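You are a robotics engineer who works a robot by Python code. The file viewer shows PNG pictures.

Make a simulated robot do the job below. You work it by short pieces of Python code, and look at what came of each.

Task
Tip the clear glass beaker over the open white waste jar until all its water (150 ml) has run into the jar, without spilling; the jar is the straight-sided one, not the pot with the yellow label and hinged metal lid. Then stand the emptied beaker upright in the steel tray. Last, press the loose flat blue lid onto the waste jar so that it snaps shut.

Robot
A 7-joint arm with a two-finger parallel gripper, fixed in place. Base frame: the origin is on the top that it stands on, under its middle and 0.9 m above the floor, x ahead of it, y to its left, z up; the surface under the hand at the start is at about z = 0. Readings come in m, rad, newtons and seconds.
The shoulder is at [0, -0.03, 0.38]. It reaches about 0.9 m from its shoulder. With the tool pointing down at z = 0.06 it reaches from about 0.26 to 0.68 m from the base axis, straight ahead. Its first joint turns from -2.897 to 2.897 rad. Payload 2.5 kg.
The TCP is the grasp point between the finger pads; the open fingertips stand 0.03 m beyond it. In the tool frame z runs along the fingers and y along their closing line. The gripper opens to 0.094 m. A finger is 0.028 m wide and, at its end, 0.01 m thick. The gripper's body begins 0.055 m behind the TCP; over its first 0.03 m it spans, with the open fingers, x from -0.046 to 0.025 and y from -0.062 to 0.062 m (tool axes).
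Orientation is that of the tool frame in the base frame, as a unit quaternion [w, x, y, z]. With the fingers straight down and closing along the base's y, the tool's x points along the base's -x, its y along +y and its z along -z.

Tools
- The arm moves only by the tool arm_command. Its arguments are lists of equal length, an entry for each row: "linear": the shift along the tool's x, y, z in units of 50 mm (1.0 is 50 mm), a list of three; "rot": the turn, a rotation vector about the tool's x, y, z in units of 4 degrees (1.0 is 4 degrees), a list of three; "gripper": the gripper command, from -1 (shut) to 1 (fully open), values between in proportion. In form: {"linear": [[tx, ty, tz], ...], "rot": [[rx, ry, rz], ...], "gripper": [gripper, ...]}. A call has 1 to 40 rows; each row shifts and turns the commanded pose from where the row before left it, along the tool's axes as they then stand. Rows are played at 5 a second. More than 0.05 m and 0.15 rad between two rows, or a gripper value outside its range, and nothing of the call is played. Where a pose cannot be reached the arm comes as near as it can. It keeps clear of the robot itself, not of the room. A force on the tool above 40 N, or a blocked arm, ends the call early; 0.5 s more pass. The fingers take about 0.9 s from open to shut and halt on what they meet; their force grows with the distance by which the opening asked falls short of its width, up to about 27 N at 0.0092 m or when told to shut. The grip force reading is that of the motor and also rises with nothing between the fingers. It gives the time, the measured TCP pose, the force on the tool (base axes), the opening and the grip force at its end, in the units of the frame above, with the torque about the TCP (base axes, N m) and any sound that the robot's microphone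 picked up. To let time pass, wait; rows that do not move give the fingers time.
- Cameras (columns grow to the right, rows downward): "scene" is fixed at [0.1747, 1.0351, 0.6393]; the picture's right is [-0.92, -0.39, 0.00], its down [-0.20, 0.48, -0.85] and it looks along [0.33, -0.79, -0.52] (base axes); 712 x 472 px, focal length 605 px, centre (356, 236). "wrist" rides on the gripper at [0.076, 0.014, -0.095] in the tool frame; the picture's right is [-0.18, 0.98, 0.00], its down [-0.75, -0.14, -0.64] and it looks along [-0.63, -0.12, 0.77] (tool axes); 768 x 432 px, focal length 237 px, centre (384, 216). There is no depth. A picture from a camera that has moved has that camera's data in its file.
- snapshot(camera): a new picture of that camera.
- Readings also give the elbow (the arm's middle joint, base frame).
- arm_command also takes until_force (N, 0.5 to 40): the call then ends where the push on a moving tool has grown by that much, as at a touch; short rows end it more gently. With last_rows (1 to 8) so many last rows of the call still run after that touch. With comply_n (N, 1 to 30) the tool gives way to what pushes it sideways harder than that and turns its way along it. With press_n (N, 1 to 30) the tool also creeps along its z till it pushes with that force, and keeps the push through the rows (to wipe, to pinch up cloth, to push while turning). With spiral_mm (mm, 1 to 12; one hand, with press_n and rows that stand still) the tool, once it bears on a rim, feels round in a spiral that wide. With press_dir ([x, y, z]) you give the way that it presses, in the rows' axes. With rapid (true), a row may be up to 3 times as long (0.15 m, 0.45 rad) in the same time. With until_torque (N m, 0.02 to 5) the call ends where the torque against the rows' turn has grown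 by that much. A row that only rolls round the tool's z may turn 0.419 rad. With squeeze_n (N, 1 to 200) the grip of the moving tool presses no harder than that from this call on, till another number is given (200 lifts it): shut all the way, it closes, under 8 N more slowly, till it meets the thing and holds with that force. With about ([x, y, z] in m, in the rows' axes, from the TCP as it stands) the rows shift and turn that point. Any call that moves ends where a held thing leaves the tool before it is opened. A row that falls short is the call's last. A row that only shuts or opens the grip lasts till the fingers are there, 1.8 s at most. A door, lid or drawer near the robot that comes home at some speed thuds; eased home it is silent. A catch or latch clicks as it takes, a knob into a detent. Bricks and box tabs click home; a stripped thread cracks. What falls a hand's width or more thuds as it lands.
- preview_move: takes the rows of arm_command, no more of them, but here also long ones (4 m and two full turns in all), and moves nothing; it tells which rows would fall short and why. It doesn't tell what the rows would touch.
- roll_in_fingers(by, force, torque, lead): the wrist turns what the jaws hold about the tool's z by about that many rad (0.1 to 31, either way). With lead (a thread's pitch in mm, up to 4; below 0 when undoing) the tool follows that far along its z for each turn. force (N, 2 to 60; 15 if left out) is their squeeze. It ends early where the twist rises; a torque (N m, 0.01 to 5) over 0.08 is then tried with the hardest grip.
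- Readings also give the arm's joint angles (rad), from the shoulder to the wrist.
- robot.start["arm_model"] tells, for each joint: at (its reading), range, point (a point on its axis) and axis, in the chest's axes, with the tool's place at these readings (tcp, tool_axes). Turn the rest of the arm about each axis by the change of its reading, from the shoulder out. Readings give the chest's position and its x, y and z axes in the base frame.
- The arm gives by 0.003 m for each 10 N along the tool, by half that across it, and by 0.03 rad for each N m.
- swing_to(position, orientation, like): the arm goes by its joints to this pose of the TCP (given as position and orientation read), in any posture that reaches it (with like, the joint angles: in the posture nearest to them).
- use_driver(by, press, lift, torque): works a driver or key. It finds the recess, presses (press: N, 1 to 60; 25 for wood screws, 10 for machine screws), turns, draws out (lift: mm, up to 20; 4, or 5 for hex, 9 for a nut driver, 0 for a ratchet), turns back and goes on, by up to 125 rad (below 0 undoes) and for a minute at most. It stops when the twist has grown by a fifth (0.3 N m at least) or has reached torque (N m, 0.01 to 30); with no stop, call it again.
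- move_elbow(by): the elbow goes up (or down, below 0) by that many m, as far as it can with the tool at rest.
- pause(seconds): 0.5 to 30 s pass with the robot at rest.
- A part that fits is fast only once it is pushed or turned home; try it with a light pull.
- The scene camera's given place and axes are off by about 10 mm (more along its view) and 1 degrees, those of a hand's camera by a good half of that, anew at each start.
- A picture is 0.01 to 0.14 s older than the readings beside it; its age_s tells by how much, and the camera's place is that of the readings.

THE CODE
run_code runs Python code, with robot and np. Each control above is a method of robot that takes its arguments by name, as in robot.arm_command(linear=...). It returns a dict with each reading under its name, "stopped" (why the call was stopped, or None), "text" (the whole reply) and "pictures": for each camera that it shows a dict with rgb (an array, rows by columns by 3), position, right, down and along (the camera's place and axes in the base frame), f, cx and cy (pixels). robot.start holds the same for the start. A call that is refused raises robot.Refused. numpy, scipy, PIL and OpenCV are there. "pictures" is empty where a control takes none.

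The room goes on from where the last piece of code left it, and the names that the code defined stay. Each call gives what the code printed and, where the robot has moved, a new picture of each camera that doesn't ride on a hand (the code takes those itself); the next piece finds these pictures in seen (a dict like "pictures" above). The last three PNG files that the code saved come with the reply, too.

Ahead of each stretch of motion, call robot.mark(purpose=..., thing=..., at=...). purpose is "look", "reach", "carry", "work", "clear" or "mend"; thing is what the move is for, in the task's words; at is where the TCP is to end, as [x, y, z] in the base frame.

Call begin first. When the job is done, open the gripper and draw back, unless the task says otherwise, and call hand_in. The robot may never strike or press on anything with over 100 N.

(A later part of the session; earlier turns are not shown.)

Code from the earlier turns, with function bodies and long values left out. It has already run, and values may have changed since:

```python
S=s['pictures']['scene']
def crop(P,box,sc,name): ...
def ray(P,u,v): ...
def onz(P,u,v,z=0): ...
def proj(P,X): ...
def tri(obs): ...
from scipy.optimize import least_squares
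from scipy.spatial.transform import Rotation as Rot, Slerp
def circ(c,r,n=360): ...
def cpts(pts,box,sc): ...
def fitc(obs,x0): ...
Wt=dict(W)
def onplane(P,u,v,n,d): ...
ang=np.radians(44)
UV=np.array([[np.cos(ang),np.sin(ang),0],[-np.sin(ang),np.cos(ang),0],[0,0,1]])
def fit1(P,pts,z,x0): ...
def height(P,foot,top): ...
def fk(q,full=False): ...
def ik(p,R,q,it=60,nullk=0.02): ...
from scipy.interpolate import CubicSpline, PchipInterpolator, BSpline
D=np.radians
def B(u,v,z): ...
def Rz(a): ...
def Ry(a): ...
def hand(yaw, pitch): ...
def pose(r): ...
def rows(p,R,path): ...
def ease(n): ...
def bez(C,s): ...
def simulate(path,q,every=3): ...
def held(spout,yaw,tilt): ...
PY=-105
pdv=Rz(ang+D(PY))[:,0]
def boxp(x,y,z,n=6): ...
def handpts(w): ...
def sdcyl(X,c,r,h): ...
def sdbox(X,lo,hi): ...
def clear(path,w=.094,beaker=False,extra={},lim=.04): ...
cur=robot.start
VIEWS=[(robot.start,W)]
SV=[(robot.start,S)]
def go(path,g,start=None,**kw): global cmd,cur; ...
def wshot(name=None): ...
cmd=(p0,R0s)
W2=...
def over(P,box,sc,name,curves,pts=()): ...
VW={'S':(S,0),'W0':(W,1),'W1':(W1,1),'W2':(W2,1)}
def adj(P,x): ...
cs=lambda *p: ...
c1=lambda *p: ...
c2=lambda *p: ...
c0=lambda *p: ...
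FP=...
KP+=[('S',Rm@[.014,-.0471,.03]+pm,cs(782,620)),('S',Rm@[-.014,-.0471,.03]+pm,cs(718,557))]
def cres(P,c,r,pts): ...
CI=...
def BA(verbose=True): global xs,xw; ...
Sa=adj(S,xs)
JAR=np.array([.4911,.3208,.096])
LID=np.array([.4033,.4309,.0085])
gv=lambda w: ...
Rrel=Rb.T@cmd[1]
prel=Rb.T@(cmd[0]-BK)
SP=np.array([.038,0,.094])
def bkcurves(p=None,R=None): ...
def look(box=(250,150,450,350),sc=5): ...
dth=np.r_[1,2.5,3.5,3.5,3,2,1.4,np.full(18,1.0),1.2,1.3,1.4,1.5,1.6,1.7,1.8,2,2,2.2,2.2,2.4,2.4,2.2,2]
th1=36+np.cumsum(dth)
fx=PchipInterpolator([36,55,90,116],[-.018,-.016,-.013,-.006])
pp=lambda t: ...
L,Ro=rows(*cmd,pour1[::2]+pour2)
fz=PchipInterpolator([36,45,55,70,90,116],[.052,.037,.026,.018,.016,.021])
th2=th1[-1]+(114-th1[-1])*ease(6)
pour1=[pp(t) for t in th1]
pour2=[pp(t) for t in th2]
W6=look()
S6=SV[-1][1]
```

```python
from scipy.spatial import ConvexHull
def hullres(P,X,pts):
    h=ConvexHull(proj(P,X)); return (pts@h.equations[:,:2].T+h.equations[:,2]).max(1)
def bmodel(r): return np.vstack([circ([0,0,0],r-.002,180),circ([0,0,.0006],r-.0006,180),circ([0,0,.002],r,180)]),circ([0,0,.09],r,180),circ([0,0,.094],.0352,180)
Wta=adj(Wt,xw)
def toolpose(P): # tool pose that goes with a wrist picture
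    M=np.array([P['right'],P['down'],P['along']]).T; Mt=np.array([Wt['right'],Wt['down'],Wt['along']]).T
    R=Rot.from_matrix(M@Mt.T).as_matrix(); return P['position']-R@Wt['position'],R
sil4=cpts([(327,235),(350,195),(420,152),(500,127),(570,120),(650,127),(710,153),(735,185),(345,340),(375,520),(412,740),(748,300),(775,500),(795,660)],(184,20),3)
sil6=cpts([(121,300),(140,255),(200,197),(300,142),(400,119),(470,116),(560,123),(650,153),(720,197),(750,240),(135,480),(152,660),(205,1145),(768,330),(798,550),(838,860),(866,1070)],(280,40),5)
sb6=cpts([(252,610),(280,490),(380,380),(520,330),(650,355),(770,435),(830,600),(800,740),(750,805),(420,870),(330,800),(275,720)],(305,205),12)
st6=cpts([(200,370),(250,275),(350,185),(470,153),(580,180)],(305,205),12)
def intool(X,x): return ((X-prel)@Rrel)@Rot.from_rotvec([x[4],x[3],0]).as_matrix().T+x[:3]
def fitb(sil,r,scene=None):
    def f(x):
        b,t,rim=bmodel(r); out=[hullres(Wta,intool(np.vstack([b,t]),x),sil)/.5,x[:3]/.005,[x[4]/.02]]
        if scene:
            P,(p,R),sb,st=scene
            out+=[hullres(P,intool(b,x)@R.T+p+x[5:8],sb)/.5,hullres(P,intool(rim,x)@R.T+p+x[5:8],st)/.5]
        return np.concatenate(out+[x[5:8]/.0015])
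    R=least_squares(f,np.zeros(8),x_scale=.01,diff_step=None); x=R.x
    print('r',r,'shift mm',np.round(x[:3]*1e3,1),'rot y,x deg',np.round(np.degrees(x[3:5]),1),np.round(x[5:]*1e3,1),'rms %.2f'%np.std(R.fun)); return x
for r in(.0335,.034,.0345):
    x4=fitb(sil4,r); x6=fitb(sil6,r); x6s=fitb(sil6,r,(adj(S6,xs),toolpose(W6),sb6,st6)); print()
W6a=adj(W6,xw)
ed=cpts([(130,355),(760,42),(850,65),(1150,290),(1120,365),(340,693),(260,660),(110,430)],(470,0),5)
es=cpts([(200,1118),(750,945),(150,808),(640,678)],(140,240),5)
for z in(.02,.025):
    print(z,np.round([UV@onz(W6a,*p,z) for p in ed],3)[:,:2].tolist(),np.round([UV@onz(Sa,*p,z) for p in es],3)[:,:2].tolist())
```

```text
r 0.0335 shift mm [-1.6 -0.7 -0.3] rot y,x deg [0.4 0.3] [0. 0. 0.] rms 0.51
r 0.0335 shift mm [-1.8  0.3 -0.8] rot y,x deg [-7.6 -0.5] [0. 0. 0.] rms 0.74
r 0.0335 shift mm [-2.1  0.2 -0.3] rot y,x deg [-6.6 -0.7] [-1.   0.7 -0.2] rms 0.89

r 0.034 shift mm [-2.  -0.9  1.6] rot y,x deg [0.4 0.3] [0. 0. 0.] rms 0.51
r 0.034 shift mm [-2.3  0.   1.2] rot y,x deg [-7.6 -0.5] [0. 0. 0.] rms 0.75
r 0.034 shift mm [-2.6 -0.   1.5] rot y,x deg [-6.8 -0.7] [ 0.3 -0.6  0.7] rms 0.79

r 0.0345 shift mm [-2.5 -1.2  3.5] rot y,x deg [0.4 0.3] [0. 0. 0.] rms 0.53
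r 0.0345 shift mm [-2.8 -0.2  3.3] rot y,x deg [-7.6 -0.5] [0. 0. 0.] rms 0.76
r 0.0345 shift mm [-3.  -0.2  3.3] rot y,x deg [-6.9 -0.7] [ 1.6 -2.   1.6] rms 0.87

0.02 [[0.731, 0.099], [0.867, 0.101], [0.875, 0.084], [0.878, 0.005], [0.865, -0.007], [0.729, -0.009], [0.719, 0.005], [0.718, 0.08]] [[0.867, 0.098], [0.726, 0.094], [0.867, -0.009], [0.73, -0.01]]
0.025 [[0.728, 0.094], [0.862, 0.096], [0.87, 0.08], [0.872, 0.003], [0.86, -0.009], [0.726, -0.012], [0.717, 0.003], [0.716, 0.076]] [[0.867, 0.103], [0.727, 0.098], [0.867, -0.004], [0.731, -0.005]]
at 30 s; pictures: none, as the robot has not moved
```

```python
x6=np.array([-.0022,0,.0008,D(-7.3),D(-.3)])
Rbt=Rot.from_rotvec([x6[4],x6[3],0]).as_matrix()@Rrel.T   # beaker axes in tool
obt=intool(np.zeros((1,3)),x6)[0]
Rrel0,prel0=Rrel,prel
Rrel=Rbt.T; prel=-Rrel@obt; print(prel)
Rbn=cmd[1]@Rbt; spn=cmd[0]+Rbn@(SP-prel); eul=Rot.from_matrix(UV@Rbn).as_euler('ZYZ',degrees=True); print(UV@(spn-JAR),eul)
def held2(x):
    Rb=UV.T@Rot.from_euler('ZYZ',x[3:6],degrees=True).as_matrix(); return x[:3]+Rb@(SP*-1+prel),Rb@Rrel
TR=B(.783,.045,0); TY=8
spT=TR+Rz(ang+D(TY))@SP
C=[np.r_[spn,eul],np.r_[spn+[0,0,.005],eul[0],70,eul[2]],np.r_[spn+[0,0,.07],eul[0],15,0],np.r_[B(.66,-.02,.27),-55,0,0],np.r_[spT+[0,0,.12],TY-8,0,0],np.r_[spT+[0,0,.07],TY,0,0],np.r_[spT+[0,0,.014],TY,0,0]]
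XX=bez(C,np.linspace(0,1,400)); PP=[held2(x) for x in XX]
def retime(PP,n,lin=.025,rot=.1,ramp=.2):
    d=np.r_[0,np.cumsum([np.hypot(np.linalg.norm(b[0]-a[0])/lin,Rot.from_matrix(a[1].T@b[1]).magnitude()/rot) for a,b in zip(PP,PP[1:])])]
    t=(np.arange(n)+.5)/n; v=np.minimum(1,np.minimum(t,1-t)/ramp); s=np.cumsum(v)/v.sum()*d[-1]; s[-1]=d[-1]
    sl=Slerp(d,Rot.from_matrix([p[1] for p in PP])); P=np.array([p[0] for p in PP])
    return [(np.array([np.interp(x,d,P[:,k]) for k in range(3)]),sl(x).as_matrix()) for x in s]
back=retime(PP,33)
clear(back,.073,True); q=simulate(back,cur['joint angles'])
L,Ro=rows(*cmd,back+[(back[-1][0]-[0,0,.017],back[-1][1])]); print(np.linalg.norm(L,axis=1).max(),np.linalg.norm(Ro,axis=1).max(),robot.preview_move(linear=L,rot=Ro,gripper=[-1]*len(L))['text'])
```

```text
[-0.0042  0.0004  0.0589]
[ 0.0006 -0.0001  0.0203] [-103.61    106.8149    0.7317]
   fing jar 0.034 at 5
   bk jar 0.020 at 0
   body cas 0.022 at 0
   fing tray 0.018 at 32
   bk tray 0.010 at 30
   bk table 0.014 at 32
0 [ 0.582 -0.089  0.167] [-0.4   1.3  -0.04  0.93  1.    1.49  1.06] dq 0.01 e 0.0000 sw 0.650 elb [ 0.32 -0.16  0.44]
3 [ 0.583 -0.082  0.165] [-0.46  1.25 -0.09  0.99  0.94  1.41  1.1 ] dq 0.04 e 0.0000 sw 0.643 elb [ 0.32 -0.13  0.46]
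6 [ 0.588 -0.067  0.165] [-0.62  1.17 -0.23  1.03  0.8   1.29  1.25] dq 0.07 e 0.0000 sw 0.638 elb [ 0.32 -0.08  0.49]
9 [ 0.595 -0.048  0.168] [-0.83  1.17 -0.4   0.96  0.59  1.27  1.45] dq 0.07 e 0.0000 sw 0.647 elb [ 0.33 -0.01  0.49]
12 [ 0.607 -0.028  0.174] [-1.01  1.23 -0.55  0.85  0.38  1.29  1.54] dq 0.07 e 0.0000 sw 0.659 elb [0.33 0.04 0.47]
15 [ 0.626 -0.008  0.18 ] [-1.16  1.28 -0.66  0.84  0.21  1.21  1.49] dq 0.05 e 0.0000 sw 0.661 elb [0.32 0.09 0.46]
18 [0.653 0.01  0.183] [-1.27  1.28 -0.72  0.93  0.08  0.96  1.37] dq 0.09 e 0.0000 sw 0.651 elb [0.3  0.13 0.46]
21 [0.689 0.025 0.178] [-1.31  1.28 -0.72  1.02 -0.01  0.64  1.21] dq 0.11 e 0.0000 sw 0.639 elb [0.3  0.14 0.46]
24 [0.73  0.036 0.161] [-1.24  1.3  -0.62  1.02 -0.08  0.34  0.99] dq 0.09 e 0.0000 sw 0.639 elb [0.31 0.12 0.45]
27 [0.768 0.044 0.126] [-1.05  1.37 -0.36  0.87 -0.18  0.17  0.69] dq 0.10 e 0.0000 sw 0.658 elb [0.33 0.07 0.42]
30 [0.779 0.045 0.083] [-0.96  1.49 -0.22  0.71 -0.24  0.15  0.56] dq 0.04 e 0.0000 sw 0.673 elb [0.34 0.04 0.38]
32 [0.779 0.045 0.073] [-0.96  1.51 -0.22  0.68 -0.24  0.16  0.56] dq 0.01 e 0.0000 sw 0.676 elb [0.34 0.04 0.37]
0.368252760728148 1.83759658802718 every row is in reach
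at 30 s; pictures: scene
```

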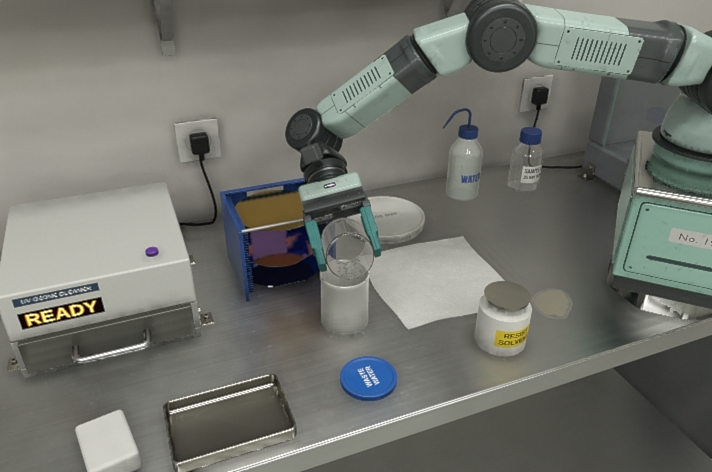

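```python
r=robot.pause(seconds=1.5); print(r.get('mean force'))
robot.mark(purpose='carry',thing='emptied beaker',at=(back[-1][0]-[0,0,.012]).tolist())
go(back,-1)
W7=look((140,290,360,472),5.5); crop(W7,(280,40,480,290),5,'c.png')
```

```text
[-0.07, 0.0, -1.05]
clock: 38.6; position: [0.5276, 0.5723, 0.0722]; orientation: [0.378, -0.309, 0.863, 0.133]; ft_force: [0.0, 0.6, -1.0]; ft_torque: [0.03, 0.0, 0.02]; width: 0.0723; finger_force: 25.4; joint angles: [-0.967, 1.508, -0.234, 0.689, -0.201, 0.161, 0.546]; elbow: [0.2158, 0.2679, 0.3681]; joints allow a turn about the tool's z of: [3.316, -4.189];  | stopped None
   err mm [-1.5 -0.9 -0.7] deg [-0.34  0.34 -0.47]
at 39 s; pictures: scene, a.png, b.png, c.png
```

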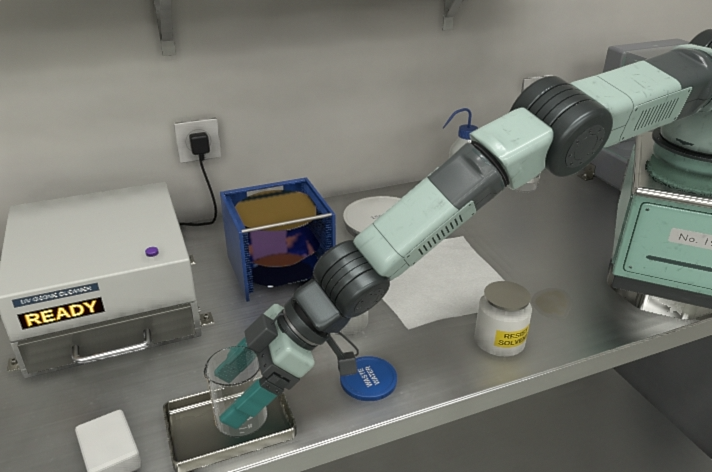

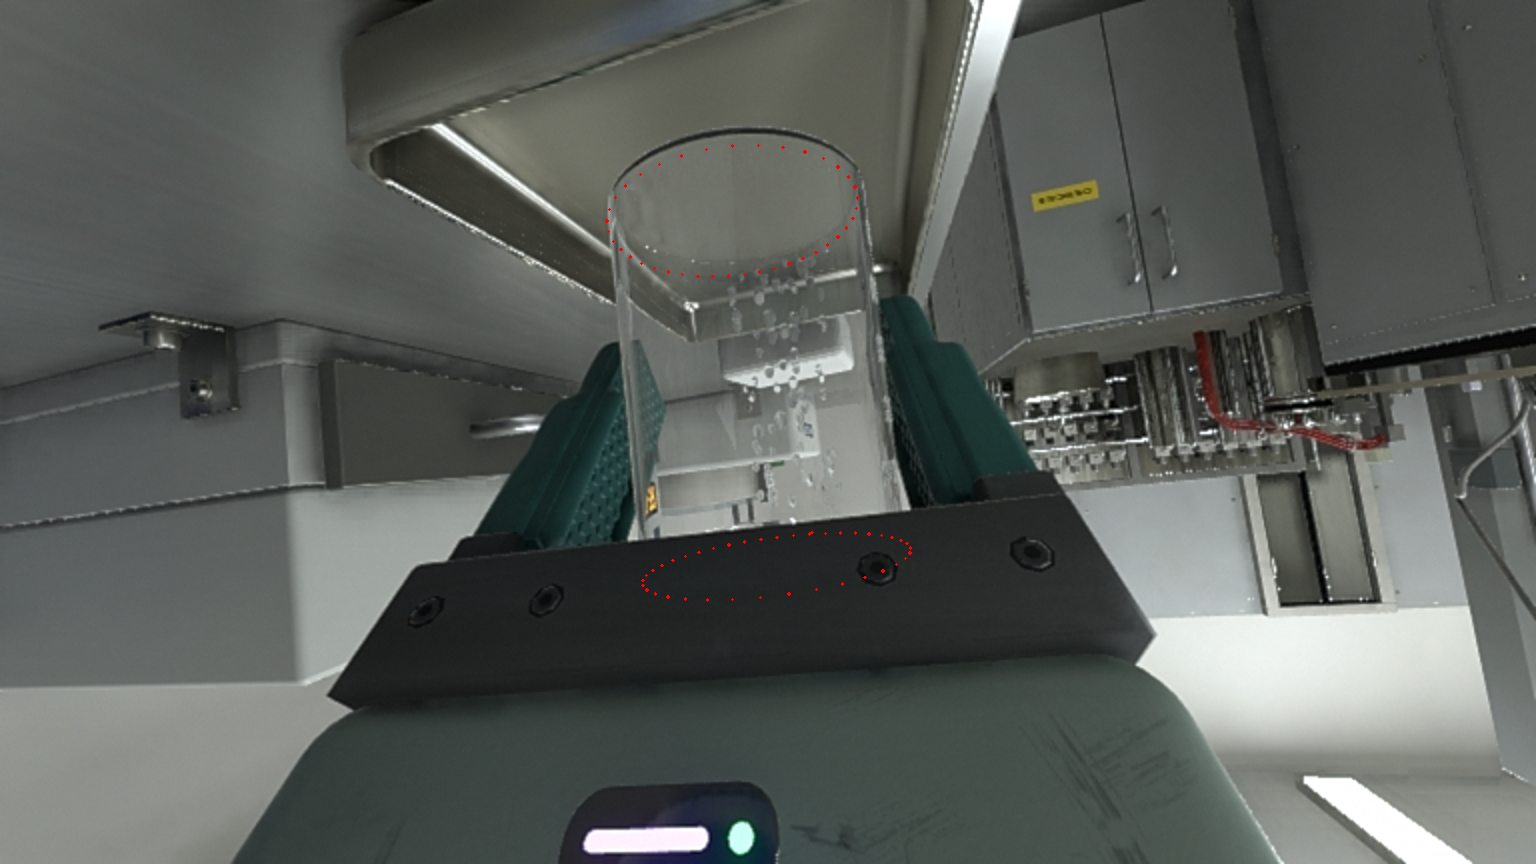

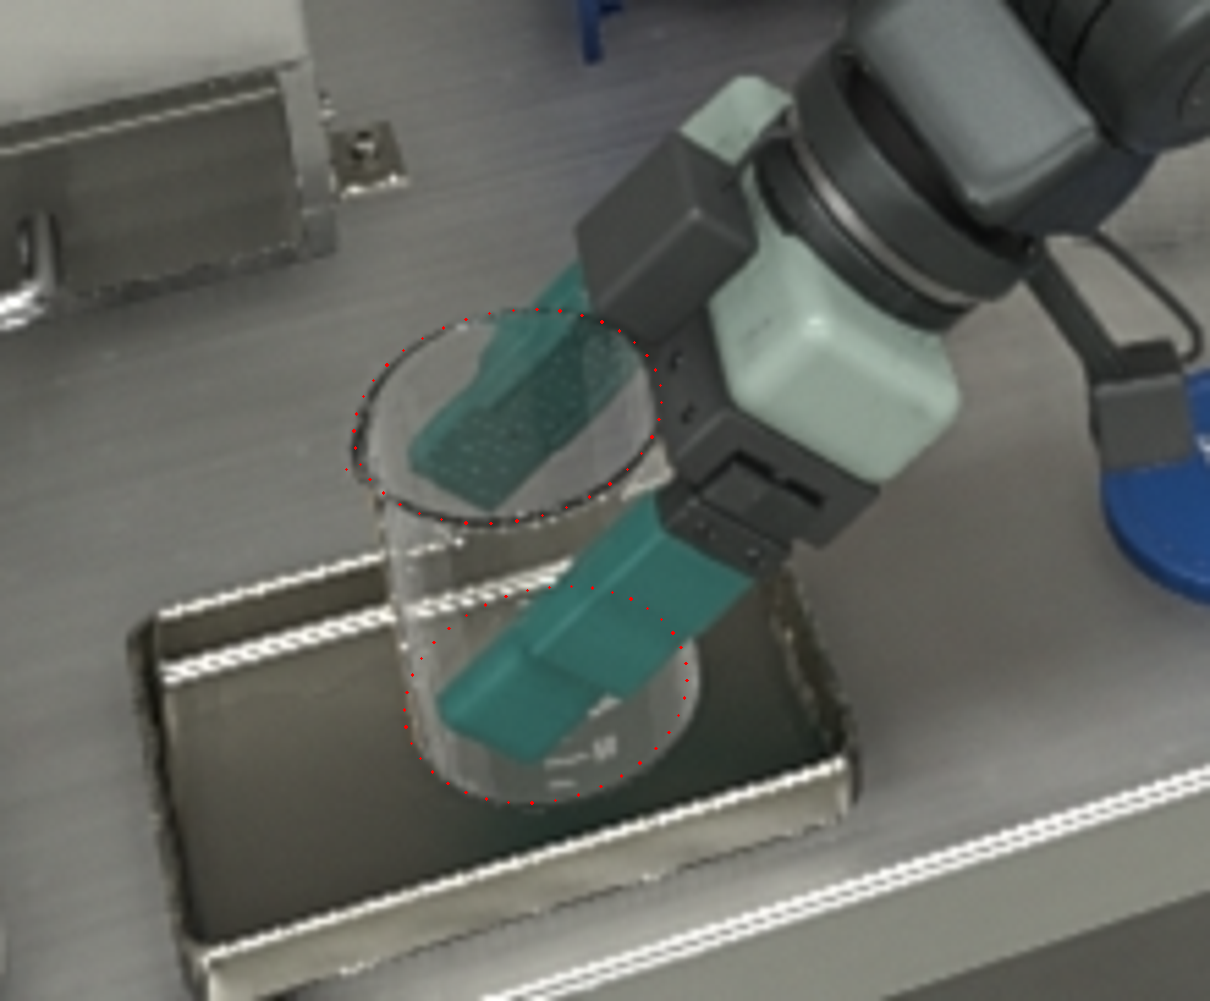

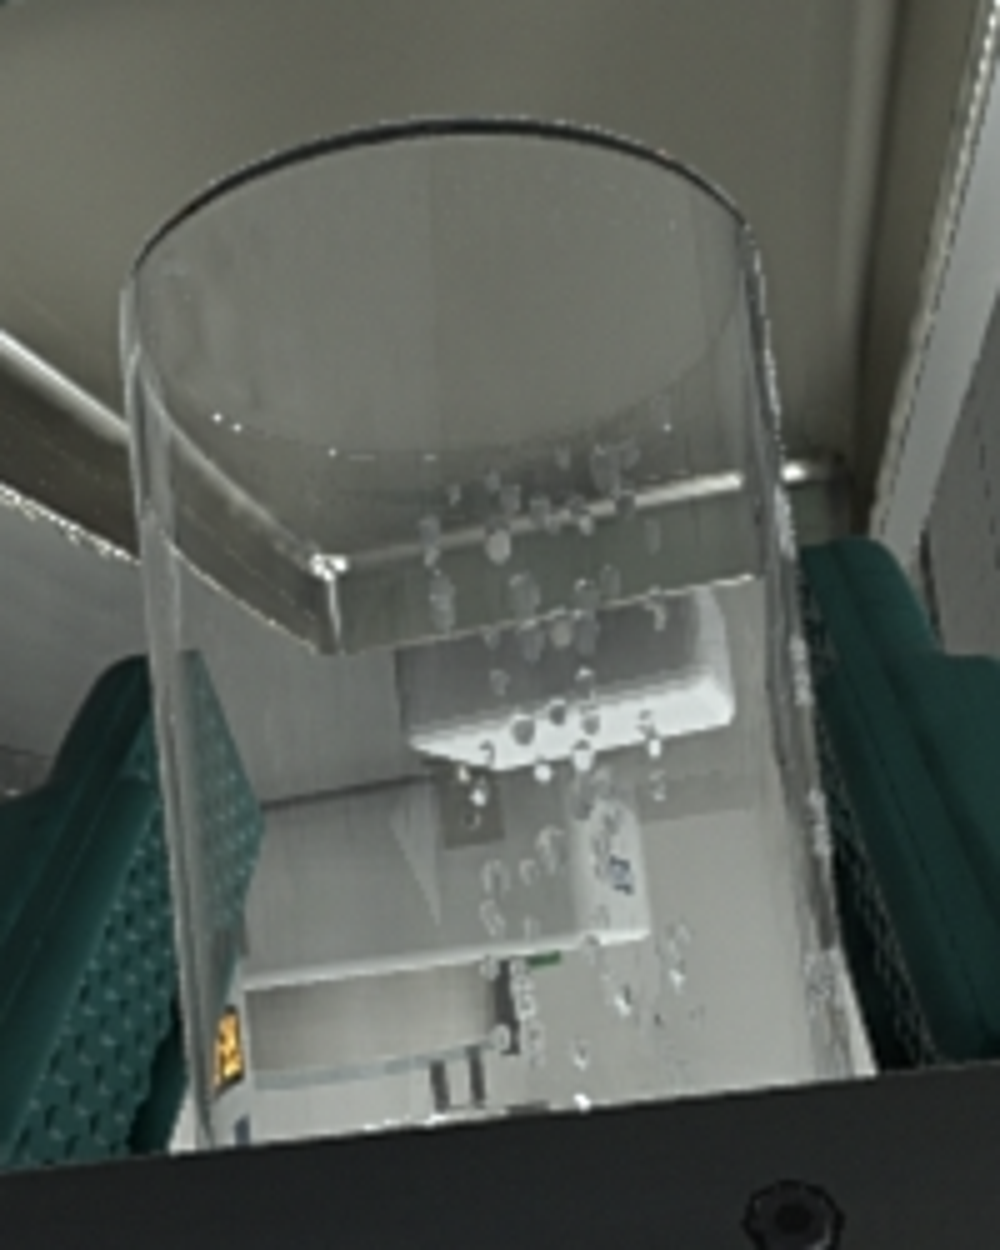

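```python
p_,R_=cmd
robot.mark(purpose='carry',thing='emptied beaker',at=(p_-[0,0,.012]).tolist())
go([(p_-[0,0,d],R_) for d in (.003,.006,.008,.010,.0115,.013,.0145,.016,.0175)],-1,until_force=2.5)
print(cur['text'][-400:])
W8=look((140,290,360,472),5.5)
```

```text
clock: 40.3; position: [0.5288, 0.5746, 0.064]; orientation: [0.379, -0.31, 0.861, 0.134]; ft_force: [-0.3, 0.0, 1.4]; ft_torque: [-0.03, -0.05, 0.03]; width: 0.0723; finger_force: 25.6; joint angles: [-0.965, 1.536, -0.237, 0.656, -0.199, 0.166, 0.548]; elbow: [0.2162, 0.2654, 0.3574]; joints allow a turn about the tool's z of: [3.316, -4.189];  | stopped stopped in row 6: the force on the tool changed by as much as was asked; the commanded pose now lies on the row's line, as far along as the tool got
   err mm [-0.3  1.4  8.6] deg [-0.22  0.17 -0.27]
 [-0.965, 1.536, -0.237, 0.656, -0.199, 0.166, 0.548]
elbow: [0.2162, 0.2654, 0.3574]
joints allow a turn about the tool's z of: [3.316, -4.189]
chest position: [-0.0003, -0.0008, 0.3811]
chest axes: [[1.0, 0.0, 0.0], [0.0, 1.0, 0.0], [0.0, 0.0, 1.0]]
stopped in row 6: the force on the tool changed by as much as was asked; the commanded pose now lies on the row's line, as far along as the tool got
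at 40 s; pictures: scene, a.png, b.png
```

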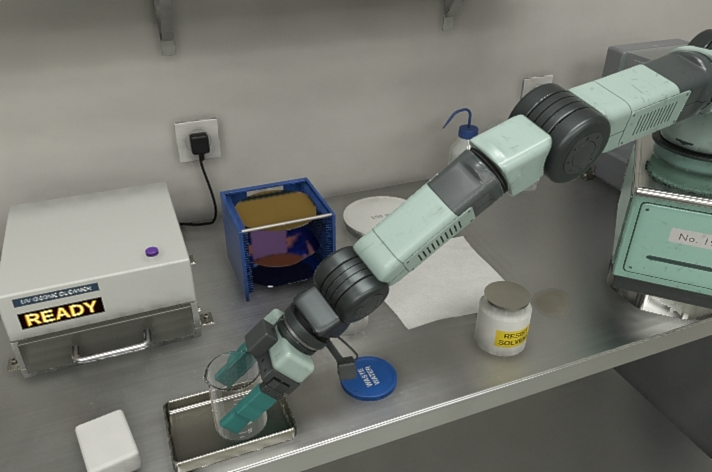

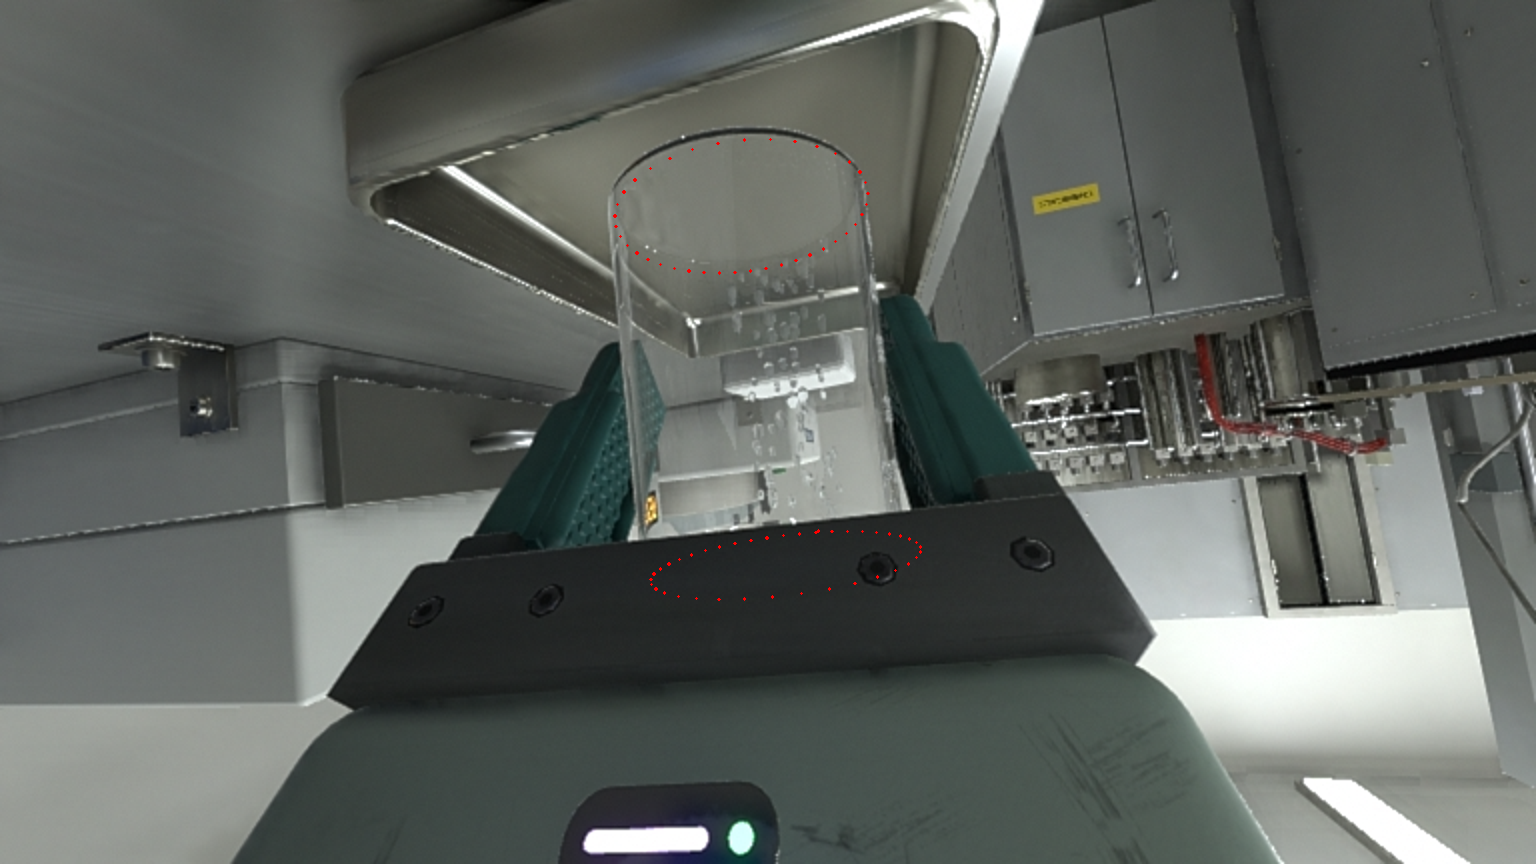

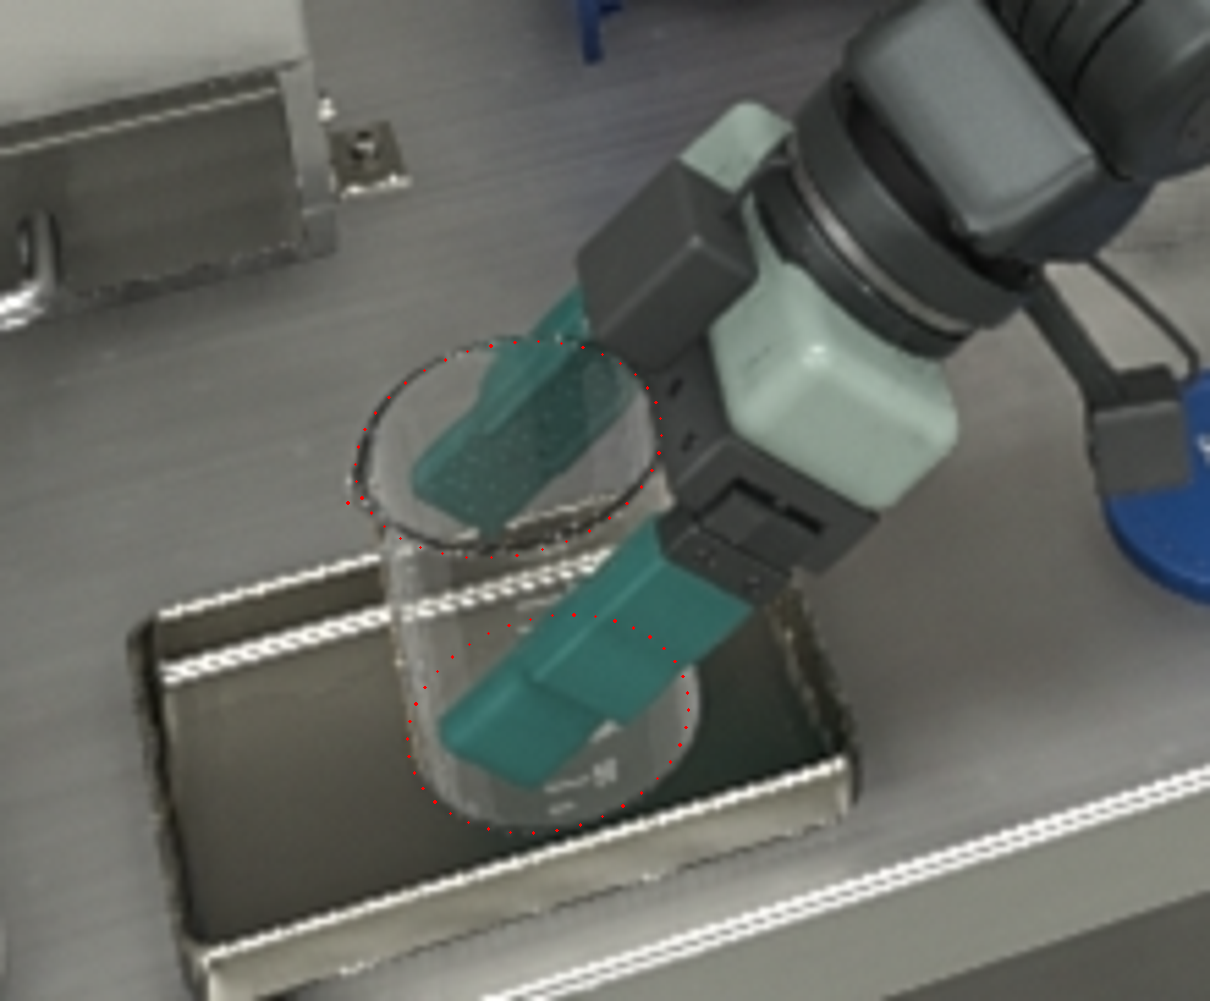

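```python
cmd=(np.r_[back[-1][0][:2],.0638],back[-1][1])
p_,R_=cmd; LY=-8; Rl=hand(LY,90); pl=np.r_[LID[:2],.085]
s=np.linspace(0,1,300); Pb=bez([p_,p_-R_[:,2]*.075,p_-R_[:,2]*.15,pl+[0,0,.075],pl],s)
sl=Slerp([0,1],Rot.from_matrix([R_,Rl])); w_=np.clip((s-.15)/.8,0,1); w_=w_*w_*(3-2*w_)
toL=retime([(a,sl(b).as_matrix()) for a,b in zip(Pb,w_)],19,ramp=.25)
clear(toL,.094,extra=dict(bk=lambda X:sdcyl(X,TR,.035,.099)),lim=.03)
robot.mark(purpose='clear',thing='emptied beaker',at=toL[6][0].tolist())
go([cmd,cmd]+toL[:7],[gv(.08),1]+[1]*7)
if not cur['stopped']:
    robot.mark(purpose='reach',thing='flat blue lid',at=[LID[0],LID[1],.032])
    go(toL[7:],1)
W9=wshot(); cvl=[circ(LID,.0419,60),circ(JAR,.0393,60)]
over(adj(W9,xw),(0,0,768,432),2,'a.png',cvl); over(adj(SV[-1][1],xs),(150,240,430,472),5,'b.png',cvl)
```

```text
fing tray 0.011 at 0
   fing bk 0.011 at 1
   body bk 0.012 at 0
clock: 43.5; position: [0.4671, 0.5179, 0.1268]; orientation: [0.318, -0.318, 0.886, 0.116]; ft_force: [-0.4, 0.7, -0.4]; ft_torque: [0.01, -0.02, -0.02]; width: 0.0939; finger_force: 0.1; joint angles: [-1.011, 1.147, -0.194, 1.271, -0.225, 0.066, 0.524]; elbow: [0.1887, 0.2617, 0.4966]; joints allow a turn about the tool's z of: [3.84, -4.538];  | stopped None
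   err mm [-1.9 -0.5  0.2] deg [-0.02  0.22  0.39]
clock: 47.0; position: [0.4028, 0.4301, 0.0861]; orientation: [-0.003, -0.31, 0.951, 0.001]; ft_force: [1.1, 0.2, 0.3]; ft_torque: [-0.01, 0.0, 0.0]; width: 0.0939; finger_force: 0.1; joint angles: [-0.791, 1.178, 0.117, 1.155, -0.143, 0.82, 0.304]; elbow: [0.2419, 0.2249, 0.486]; joints allow a turn about the tool's z of: [3.316, -3.84];  | stopped None
   err mm [-0.5 -0.8  1.1] deg [0.   0.36 0.11]
at 47 s; pictures: scene, a.png, b.png
```

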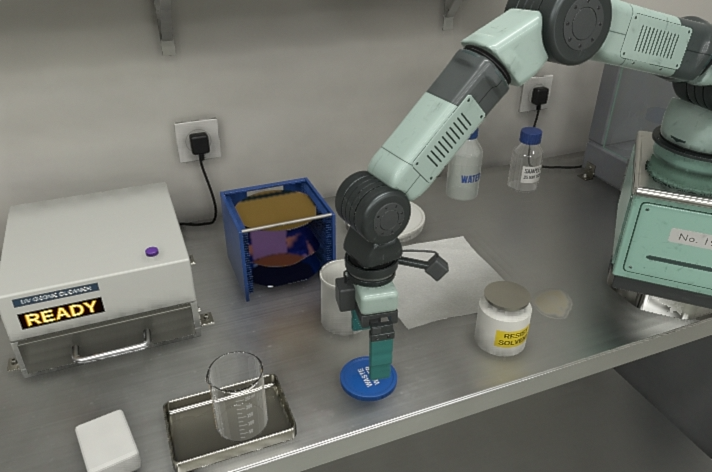

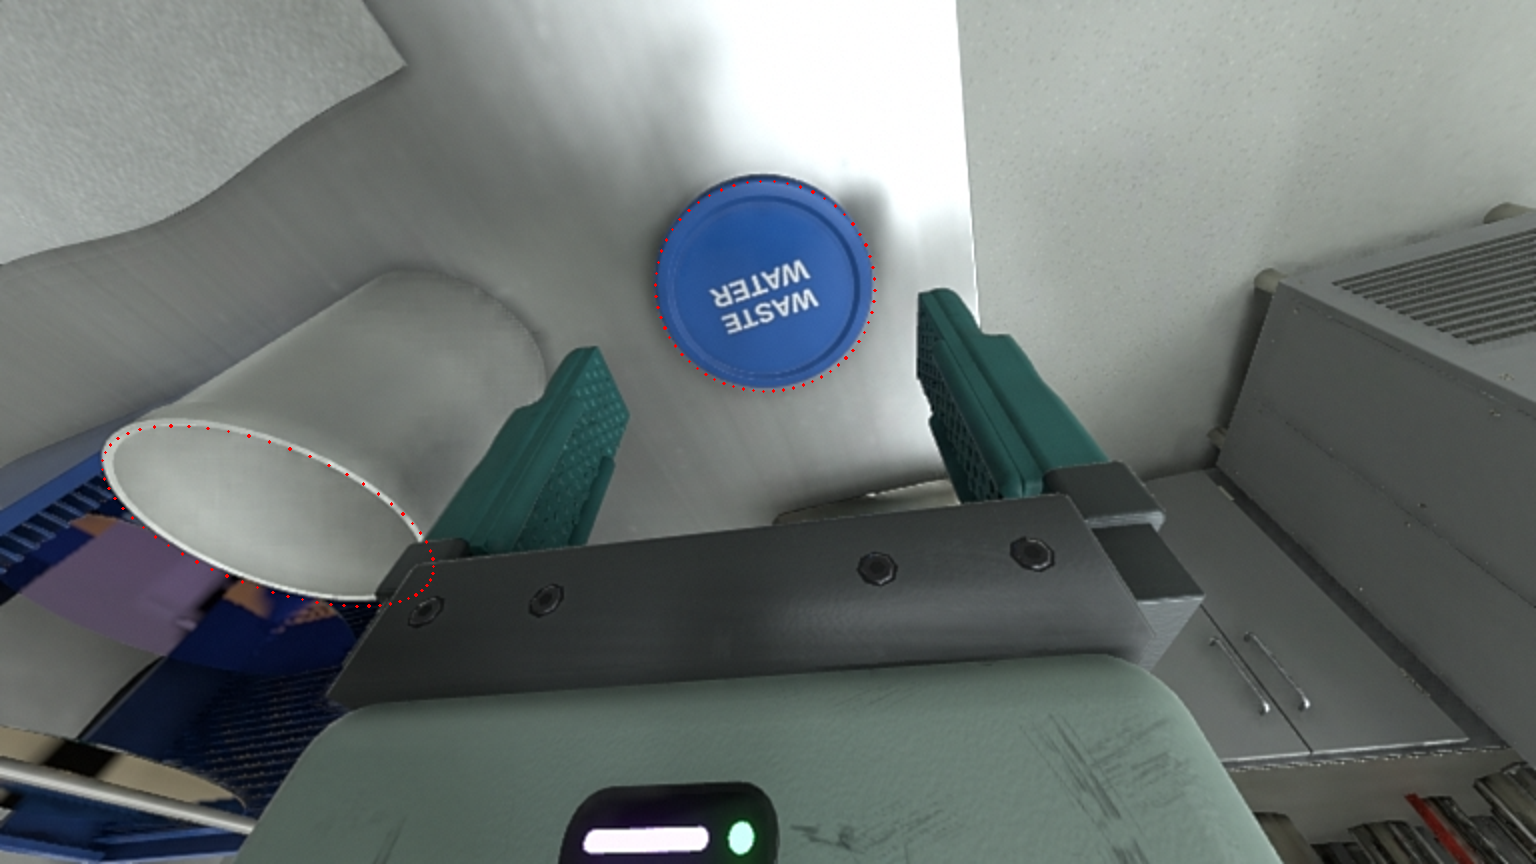

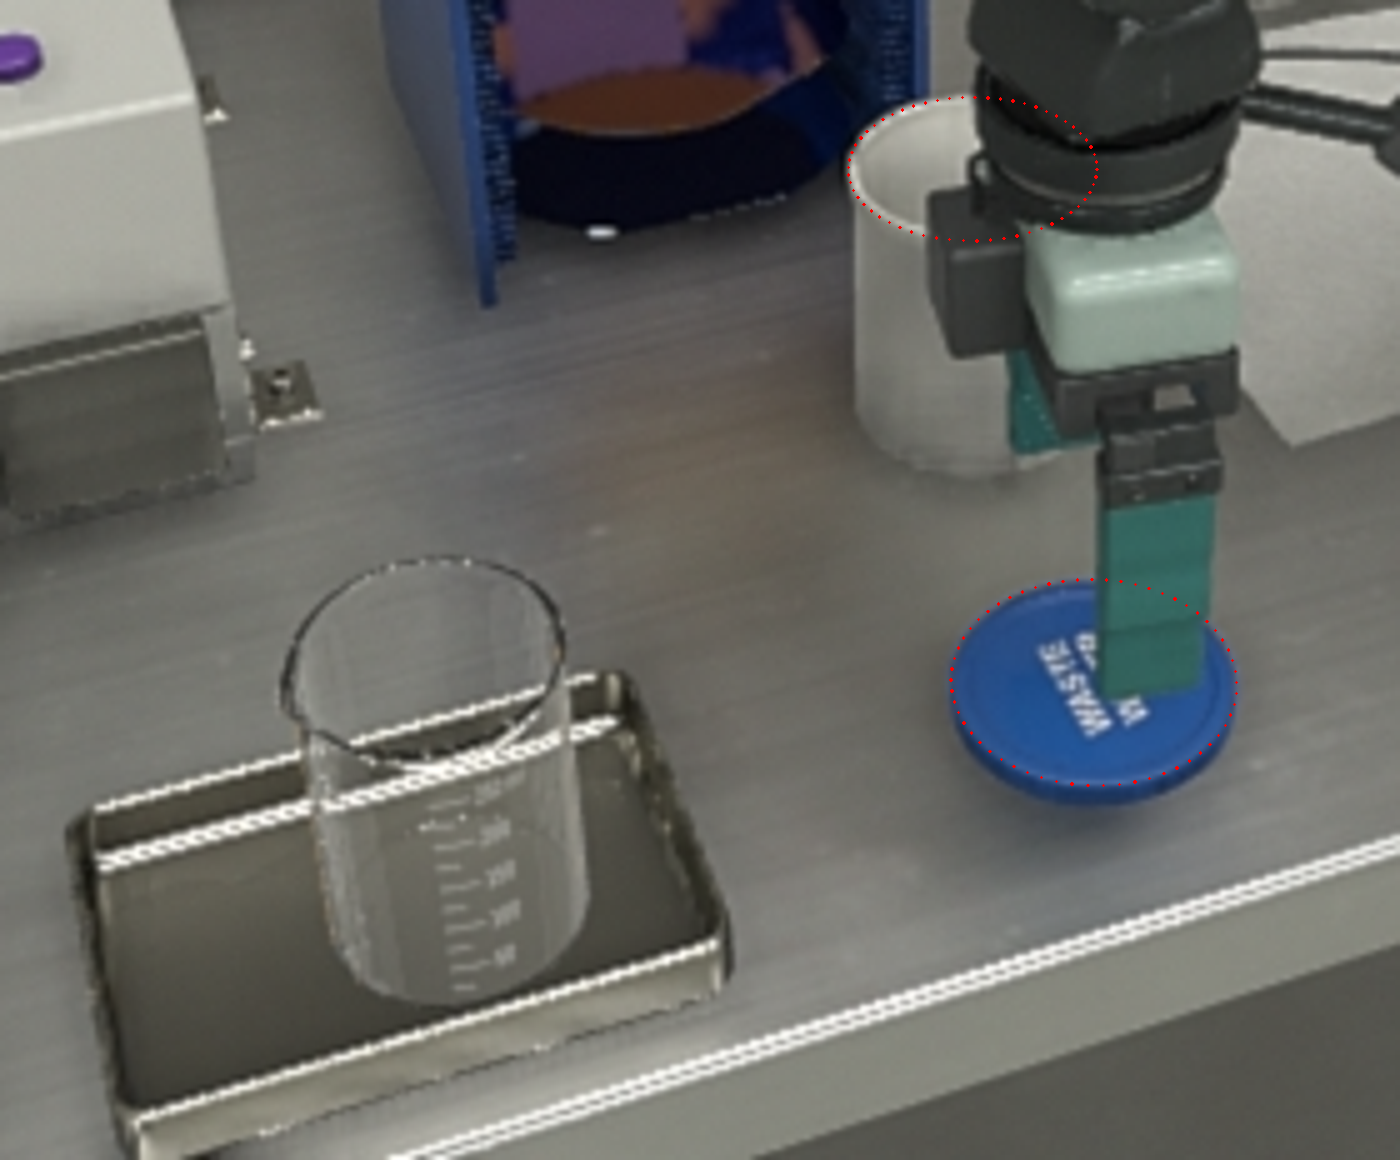

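```python
S9=SV[-1][1]
crop(W9,(40,190,230,320),7,'a.png'); crop(W9,(270,75,490,230),6,'b.png'); crop(S9,(325,290,415,405),10,'c.png')
```

```text
at 47 s; pictures: a.png, b.png, c.png
```

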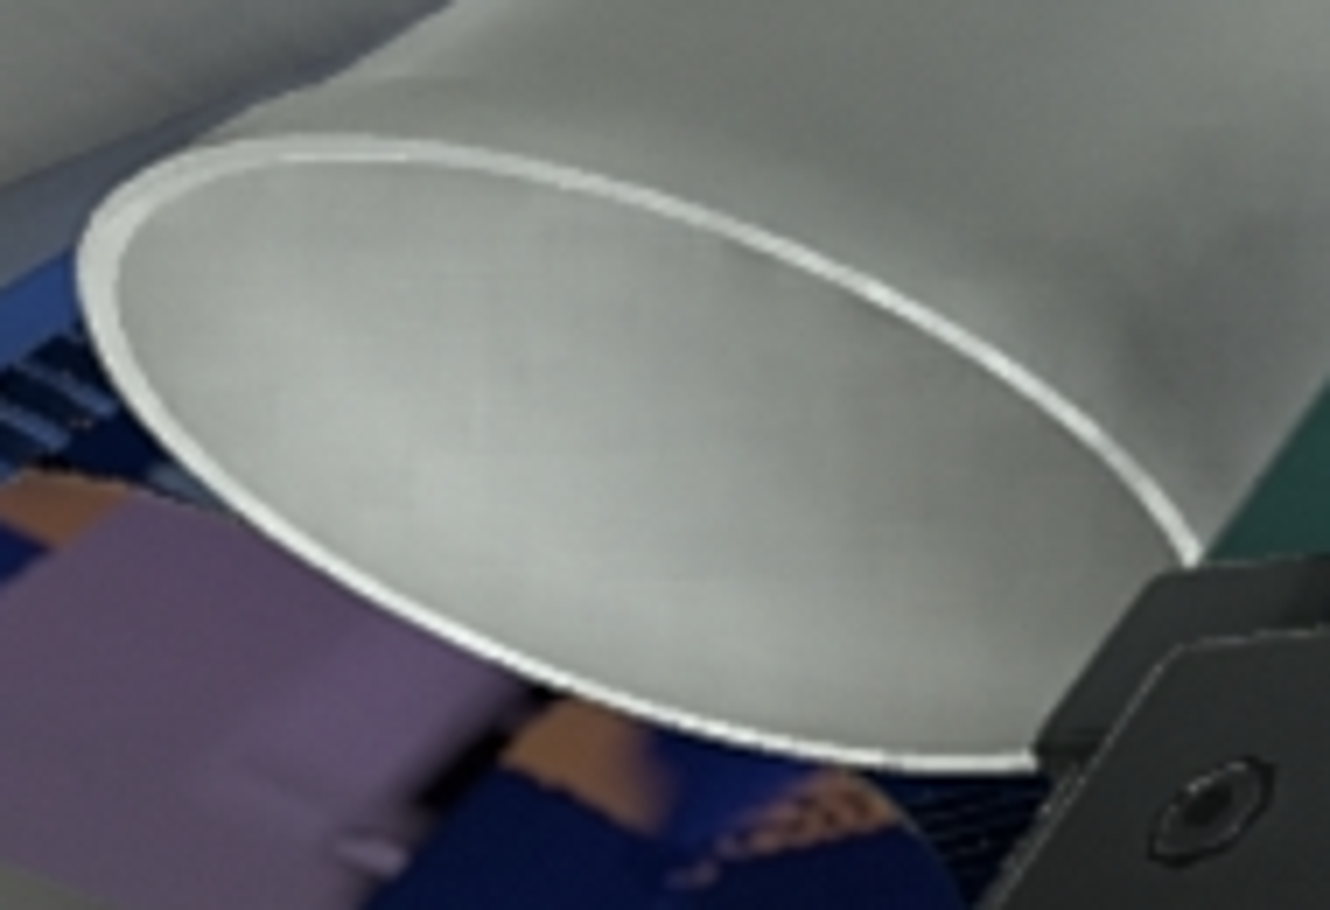

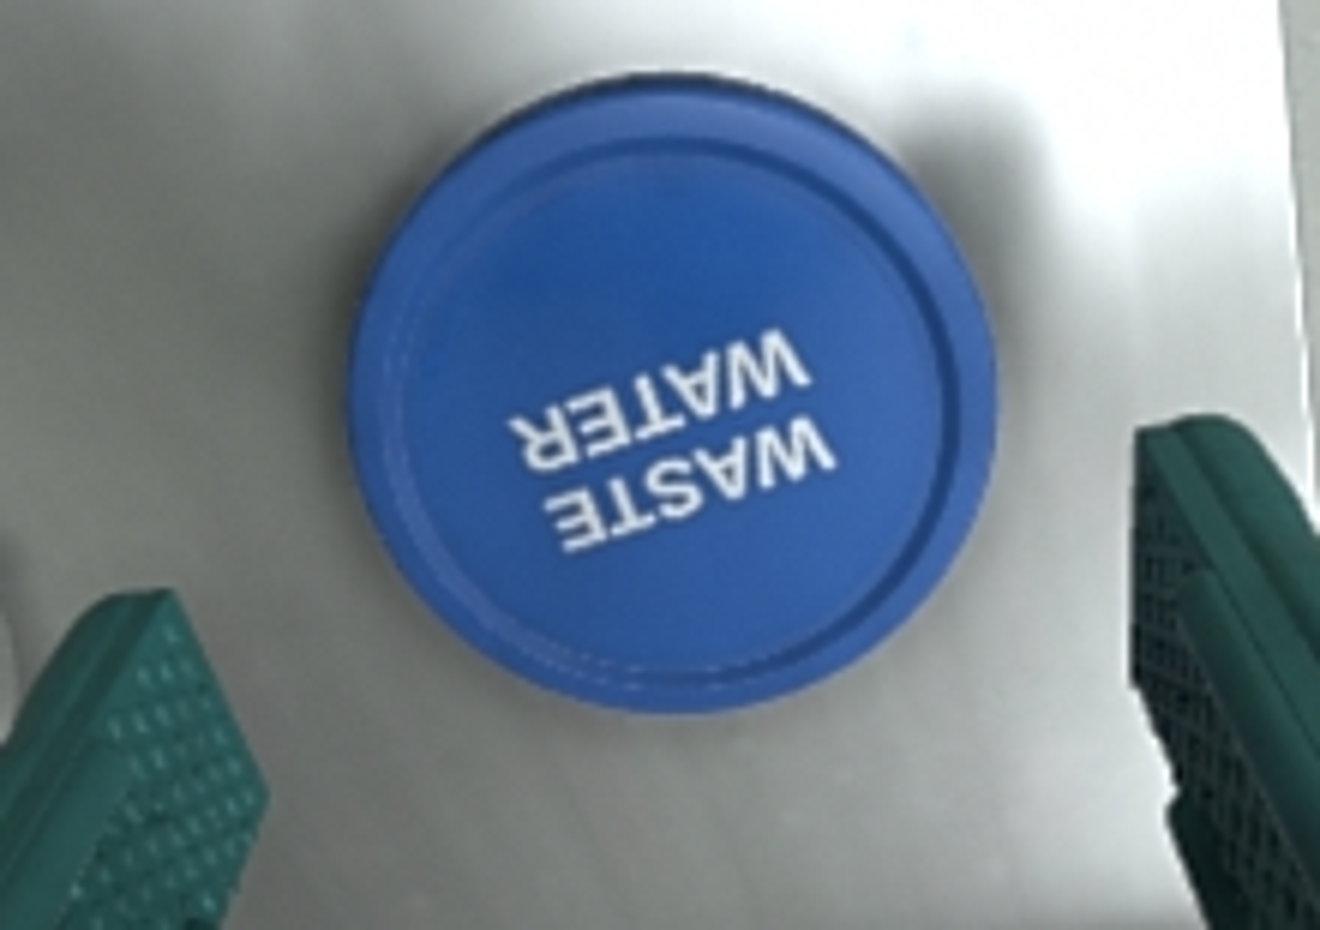

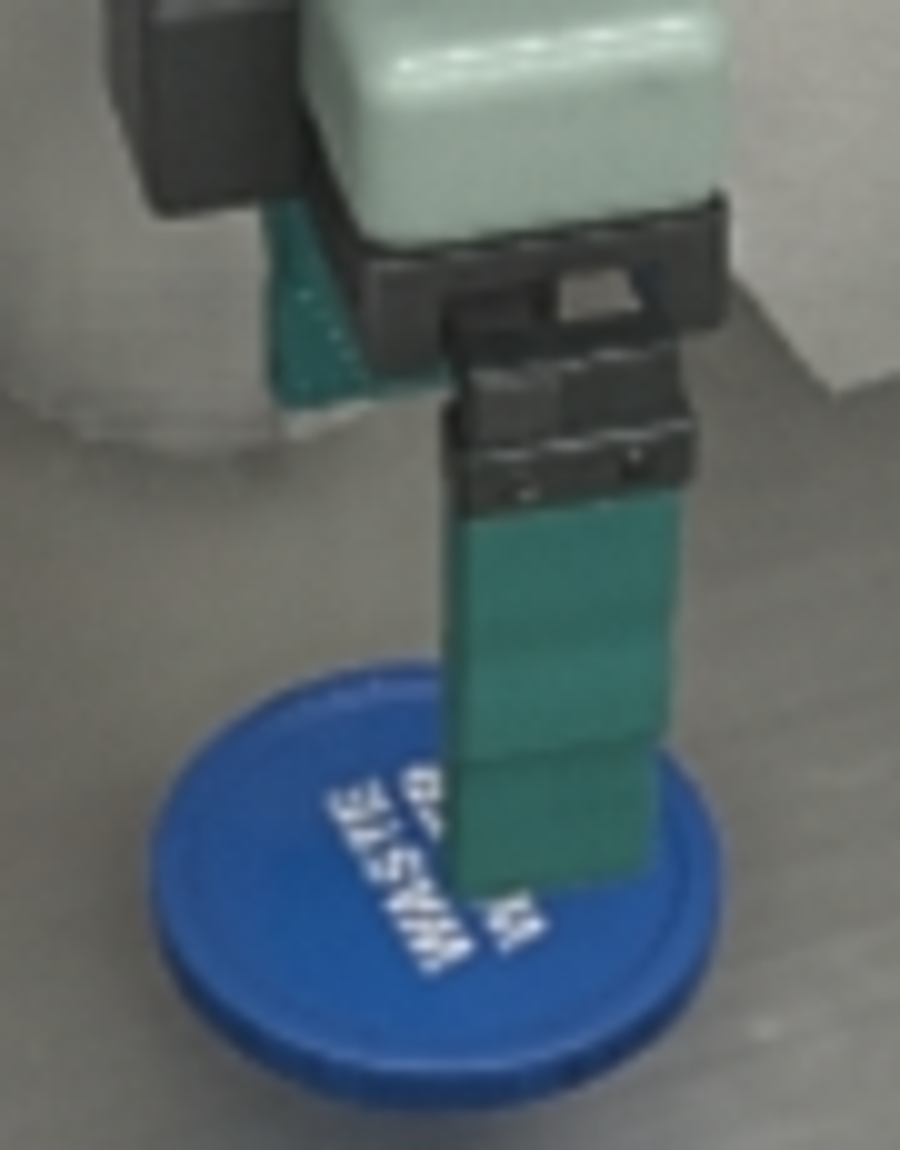

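```python
VW['W9']=(W9,1)
j9=cpts([(75,270),(100,205),(190,150),(330,133),(500,150),(700,207),(900,292),(1080,410),(1190,530),(1020,772),(900,772),(700,738),(500,668),(300,558),(170,455),(100,360)],(40,190),7)
l9=cpts([(349,400),(375,525),(450,635),(560,698),(680,715),(800,688),(900,622),(972,520),(998,400),(975,280),(380,270)],(270,75),6)
CI['jar'][1].append(('W9',j9)); CI['lid'][1].append(('W9',l9)); FP[7]['W9']=c0(406,65)
p9,R9=toolpose(W9); p2,R2=toolpose(W2)
KP=KP[:4]+[('S',R2@[.014,-.0471,.03]+p2,cs(782,620)),('S',R2@[-.014,-.0471,.03]+p2,cs(718,557)),('S',R9@[-.014,-.047,.03]+p9,cpts((280,412),(325,290),10))]
E=BA(False)
Wta=adj(Wt,xw); W9a=adj(W9,xw); Sa=adj(S,xs)
print('lid from W9',fit1(W9a,l9,E['lid'][2],E['lid'][[0,1,3]]),'jar from W9',fit1(W9a,j9,E['jar'][2],E['jar'][[0,1,3]]))
print('tool by cam',p9,'read',cur['position'],'cmd',cmd[0]); print([np.round(proj(Wta,X)-p,1) for k,X,p in KP[:4]])
print(np.round([(toolpose(P)[0]-pose(r)[0])*1e3 for r,P in VIEWS],1)); print(R9[:,2],pose(cur)[1][:,2])
```

```text
rms 0.7359273224206245 max 3.3046000535607263 
scene [ 0.0032 -0.0062 -0.0083 -0.0038 -0.002  -0.0111] 
wrist [ 0.0031  0.0021 -0.0018  0.005  -0.0066 -0.0094] +- [0.0005 0.0005 0.0006 0.0024 0.0016 0.0018]
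jar [0.4904 0.3201 0.0962 0.0393] +- [0.0006 0.0006 0.0005 0.0001]
bk [0.6136 0.4763 0.0933 0.0349] +- [0.0009 0.0007 0.0007 0.0003]
lid [0.4028 0.4305 0.0082 0.0417] +- [0.0007 0.0006 0.0007 0.0002]
lid from W9 (array([0.4026, 0.4299, 0.0415]), np.float64(0.4908816390204258)) jar from W9 (array([0.4894, 0.3199, 0.0392]), np.float64(0.30745956636973426))
tool by cam [0.4024 0.4294 0.0859] read [0.4028, 0.4301, 0.0861] cmd [0.4033 0.4309 0.085 ]
[array([ 1.1, -0.4]), array([1.3, 1.4]), array([-0.9, -0.2]), array([-0.9, -0.3])]
[[ 0.1  0.4  0.8]
 [ 0.1  0.3  0.2]
 [ 0.7 -0.3 -0.8]
 [-1.4  0.6 -0.7]
 [-0.3 -0.4 -1.1]
 [-1.5  0.9  0.3]
 [ 1.2  0.8 -0.2]
 [-1.3  0.  -0.4]
 [-0.6 -2.3 -0.9]
 [-0.4 -0.7 -0.2]]
[-0.0049 -0.0002 -1.    ] [-0.0063  0.     -1.    ]
at 47 s; pictures: none, as the robot has not moved
```

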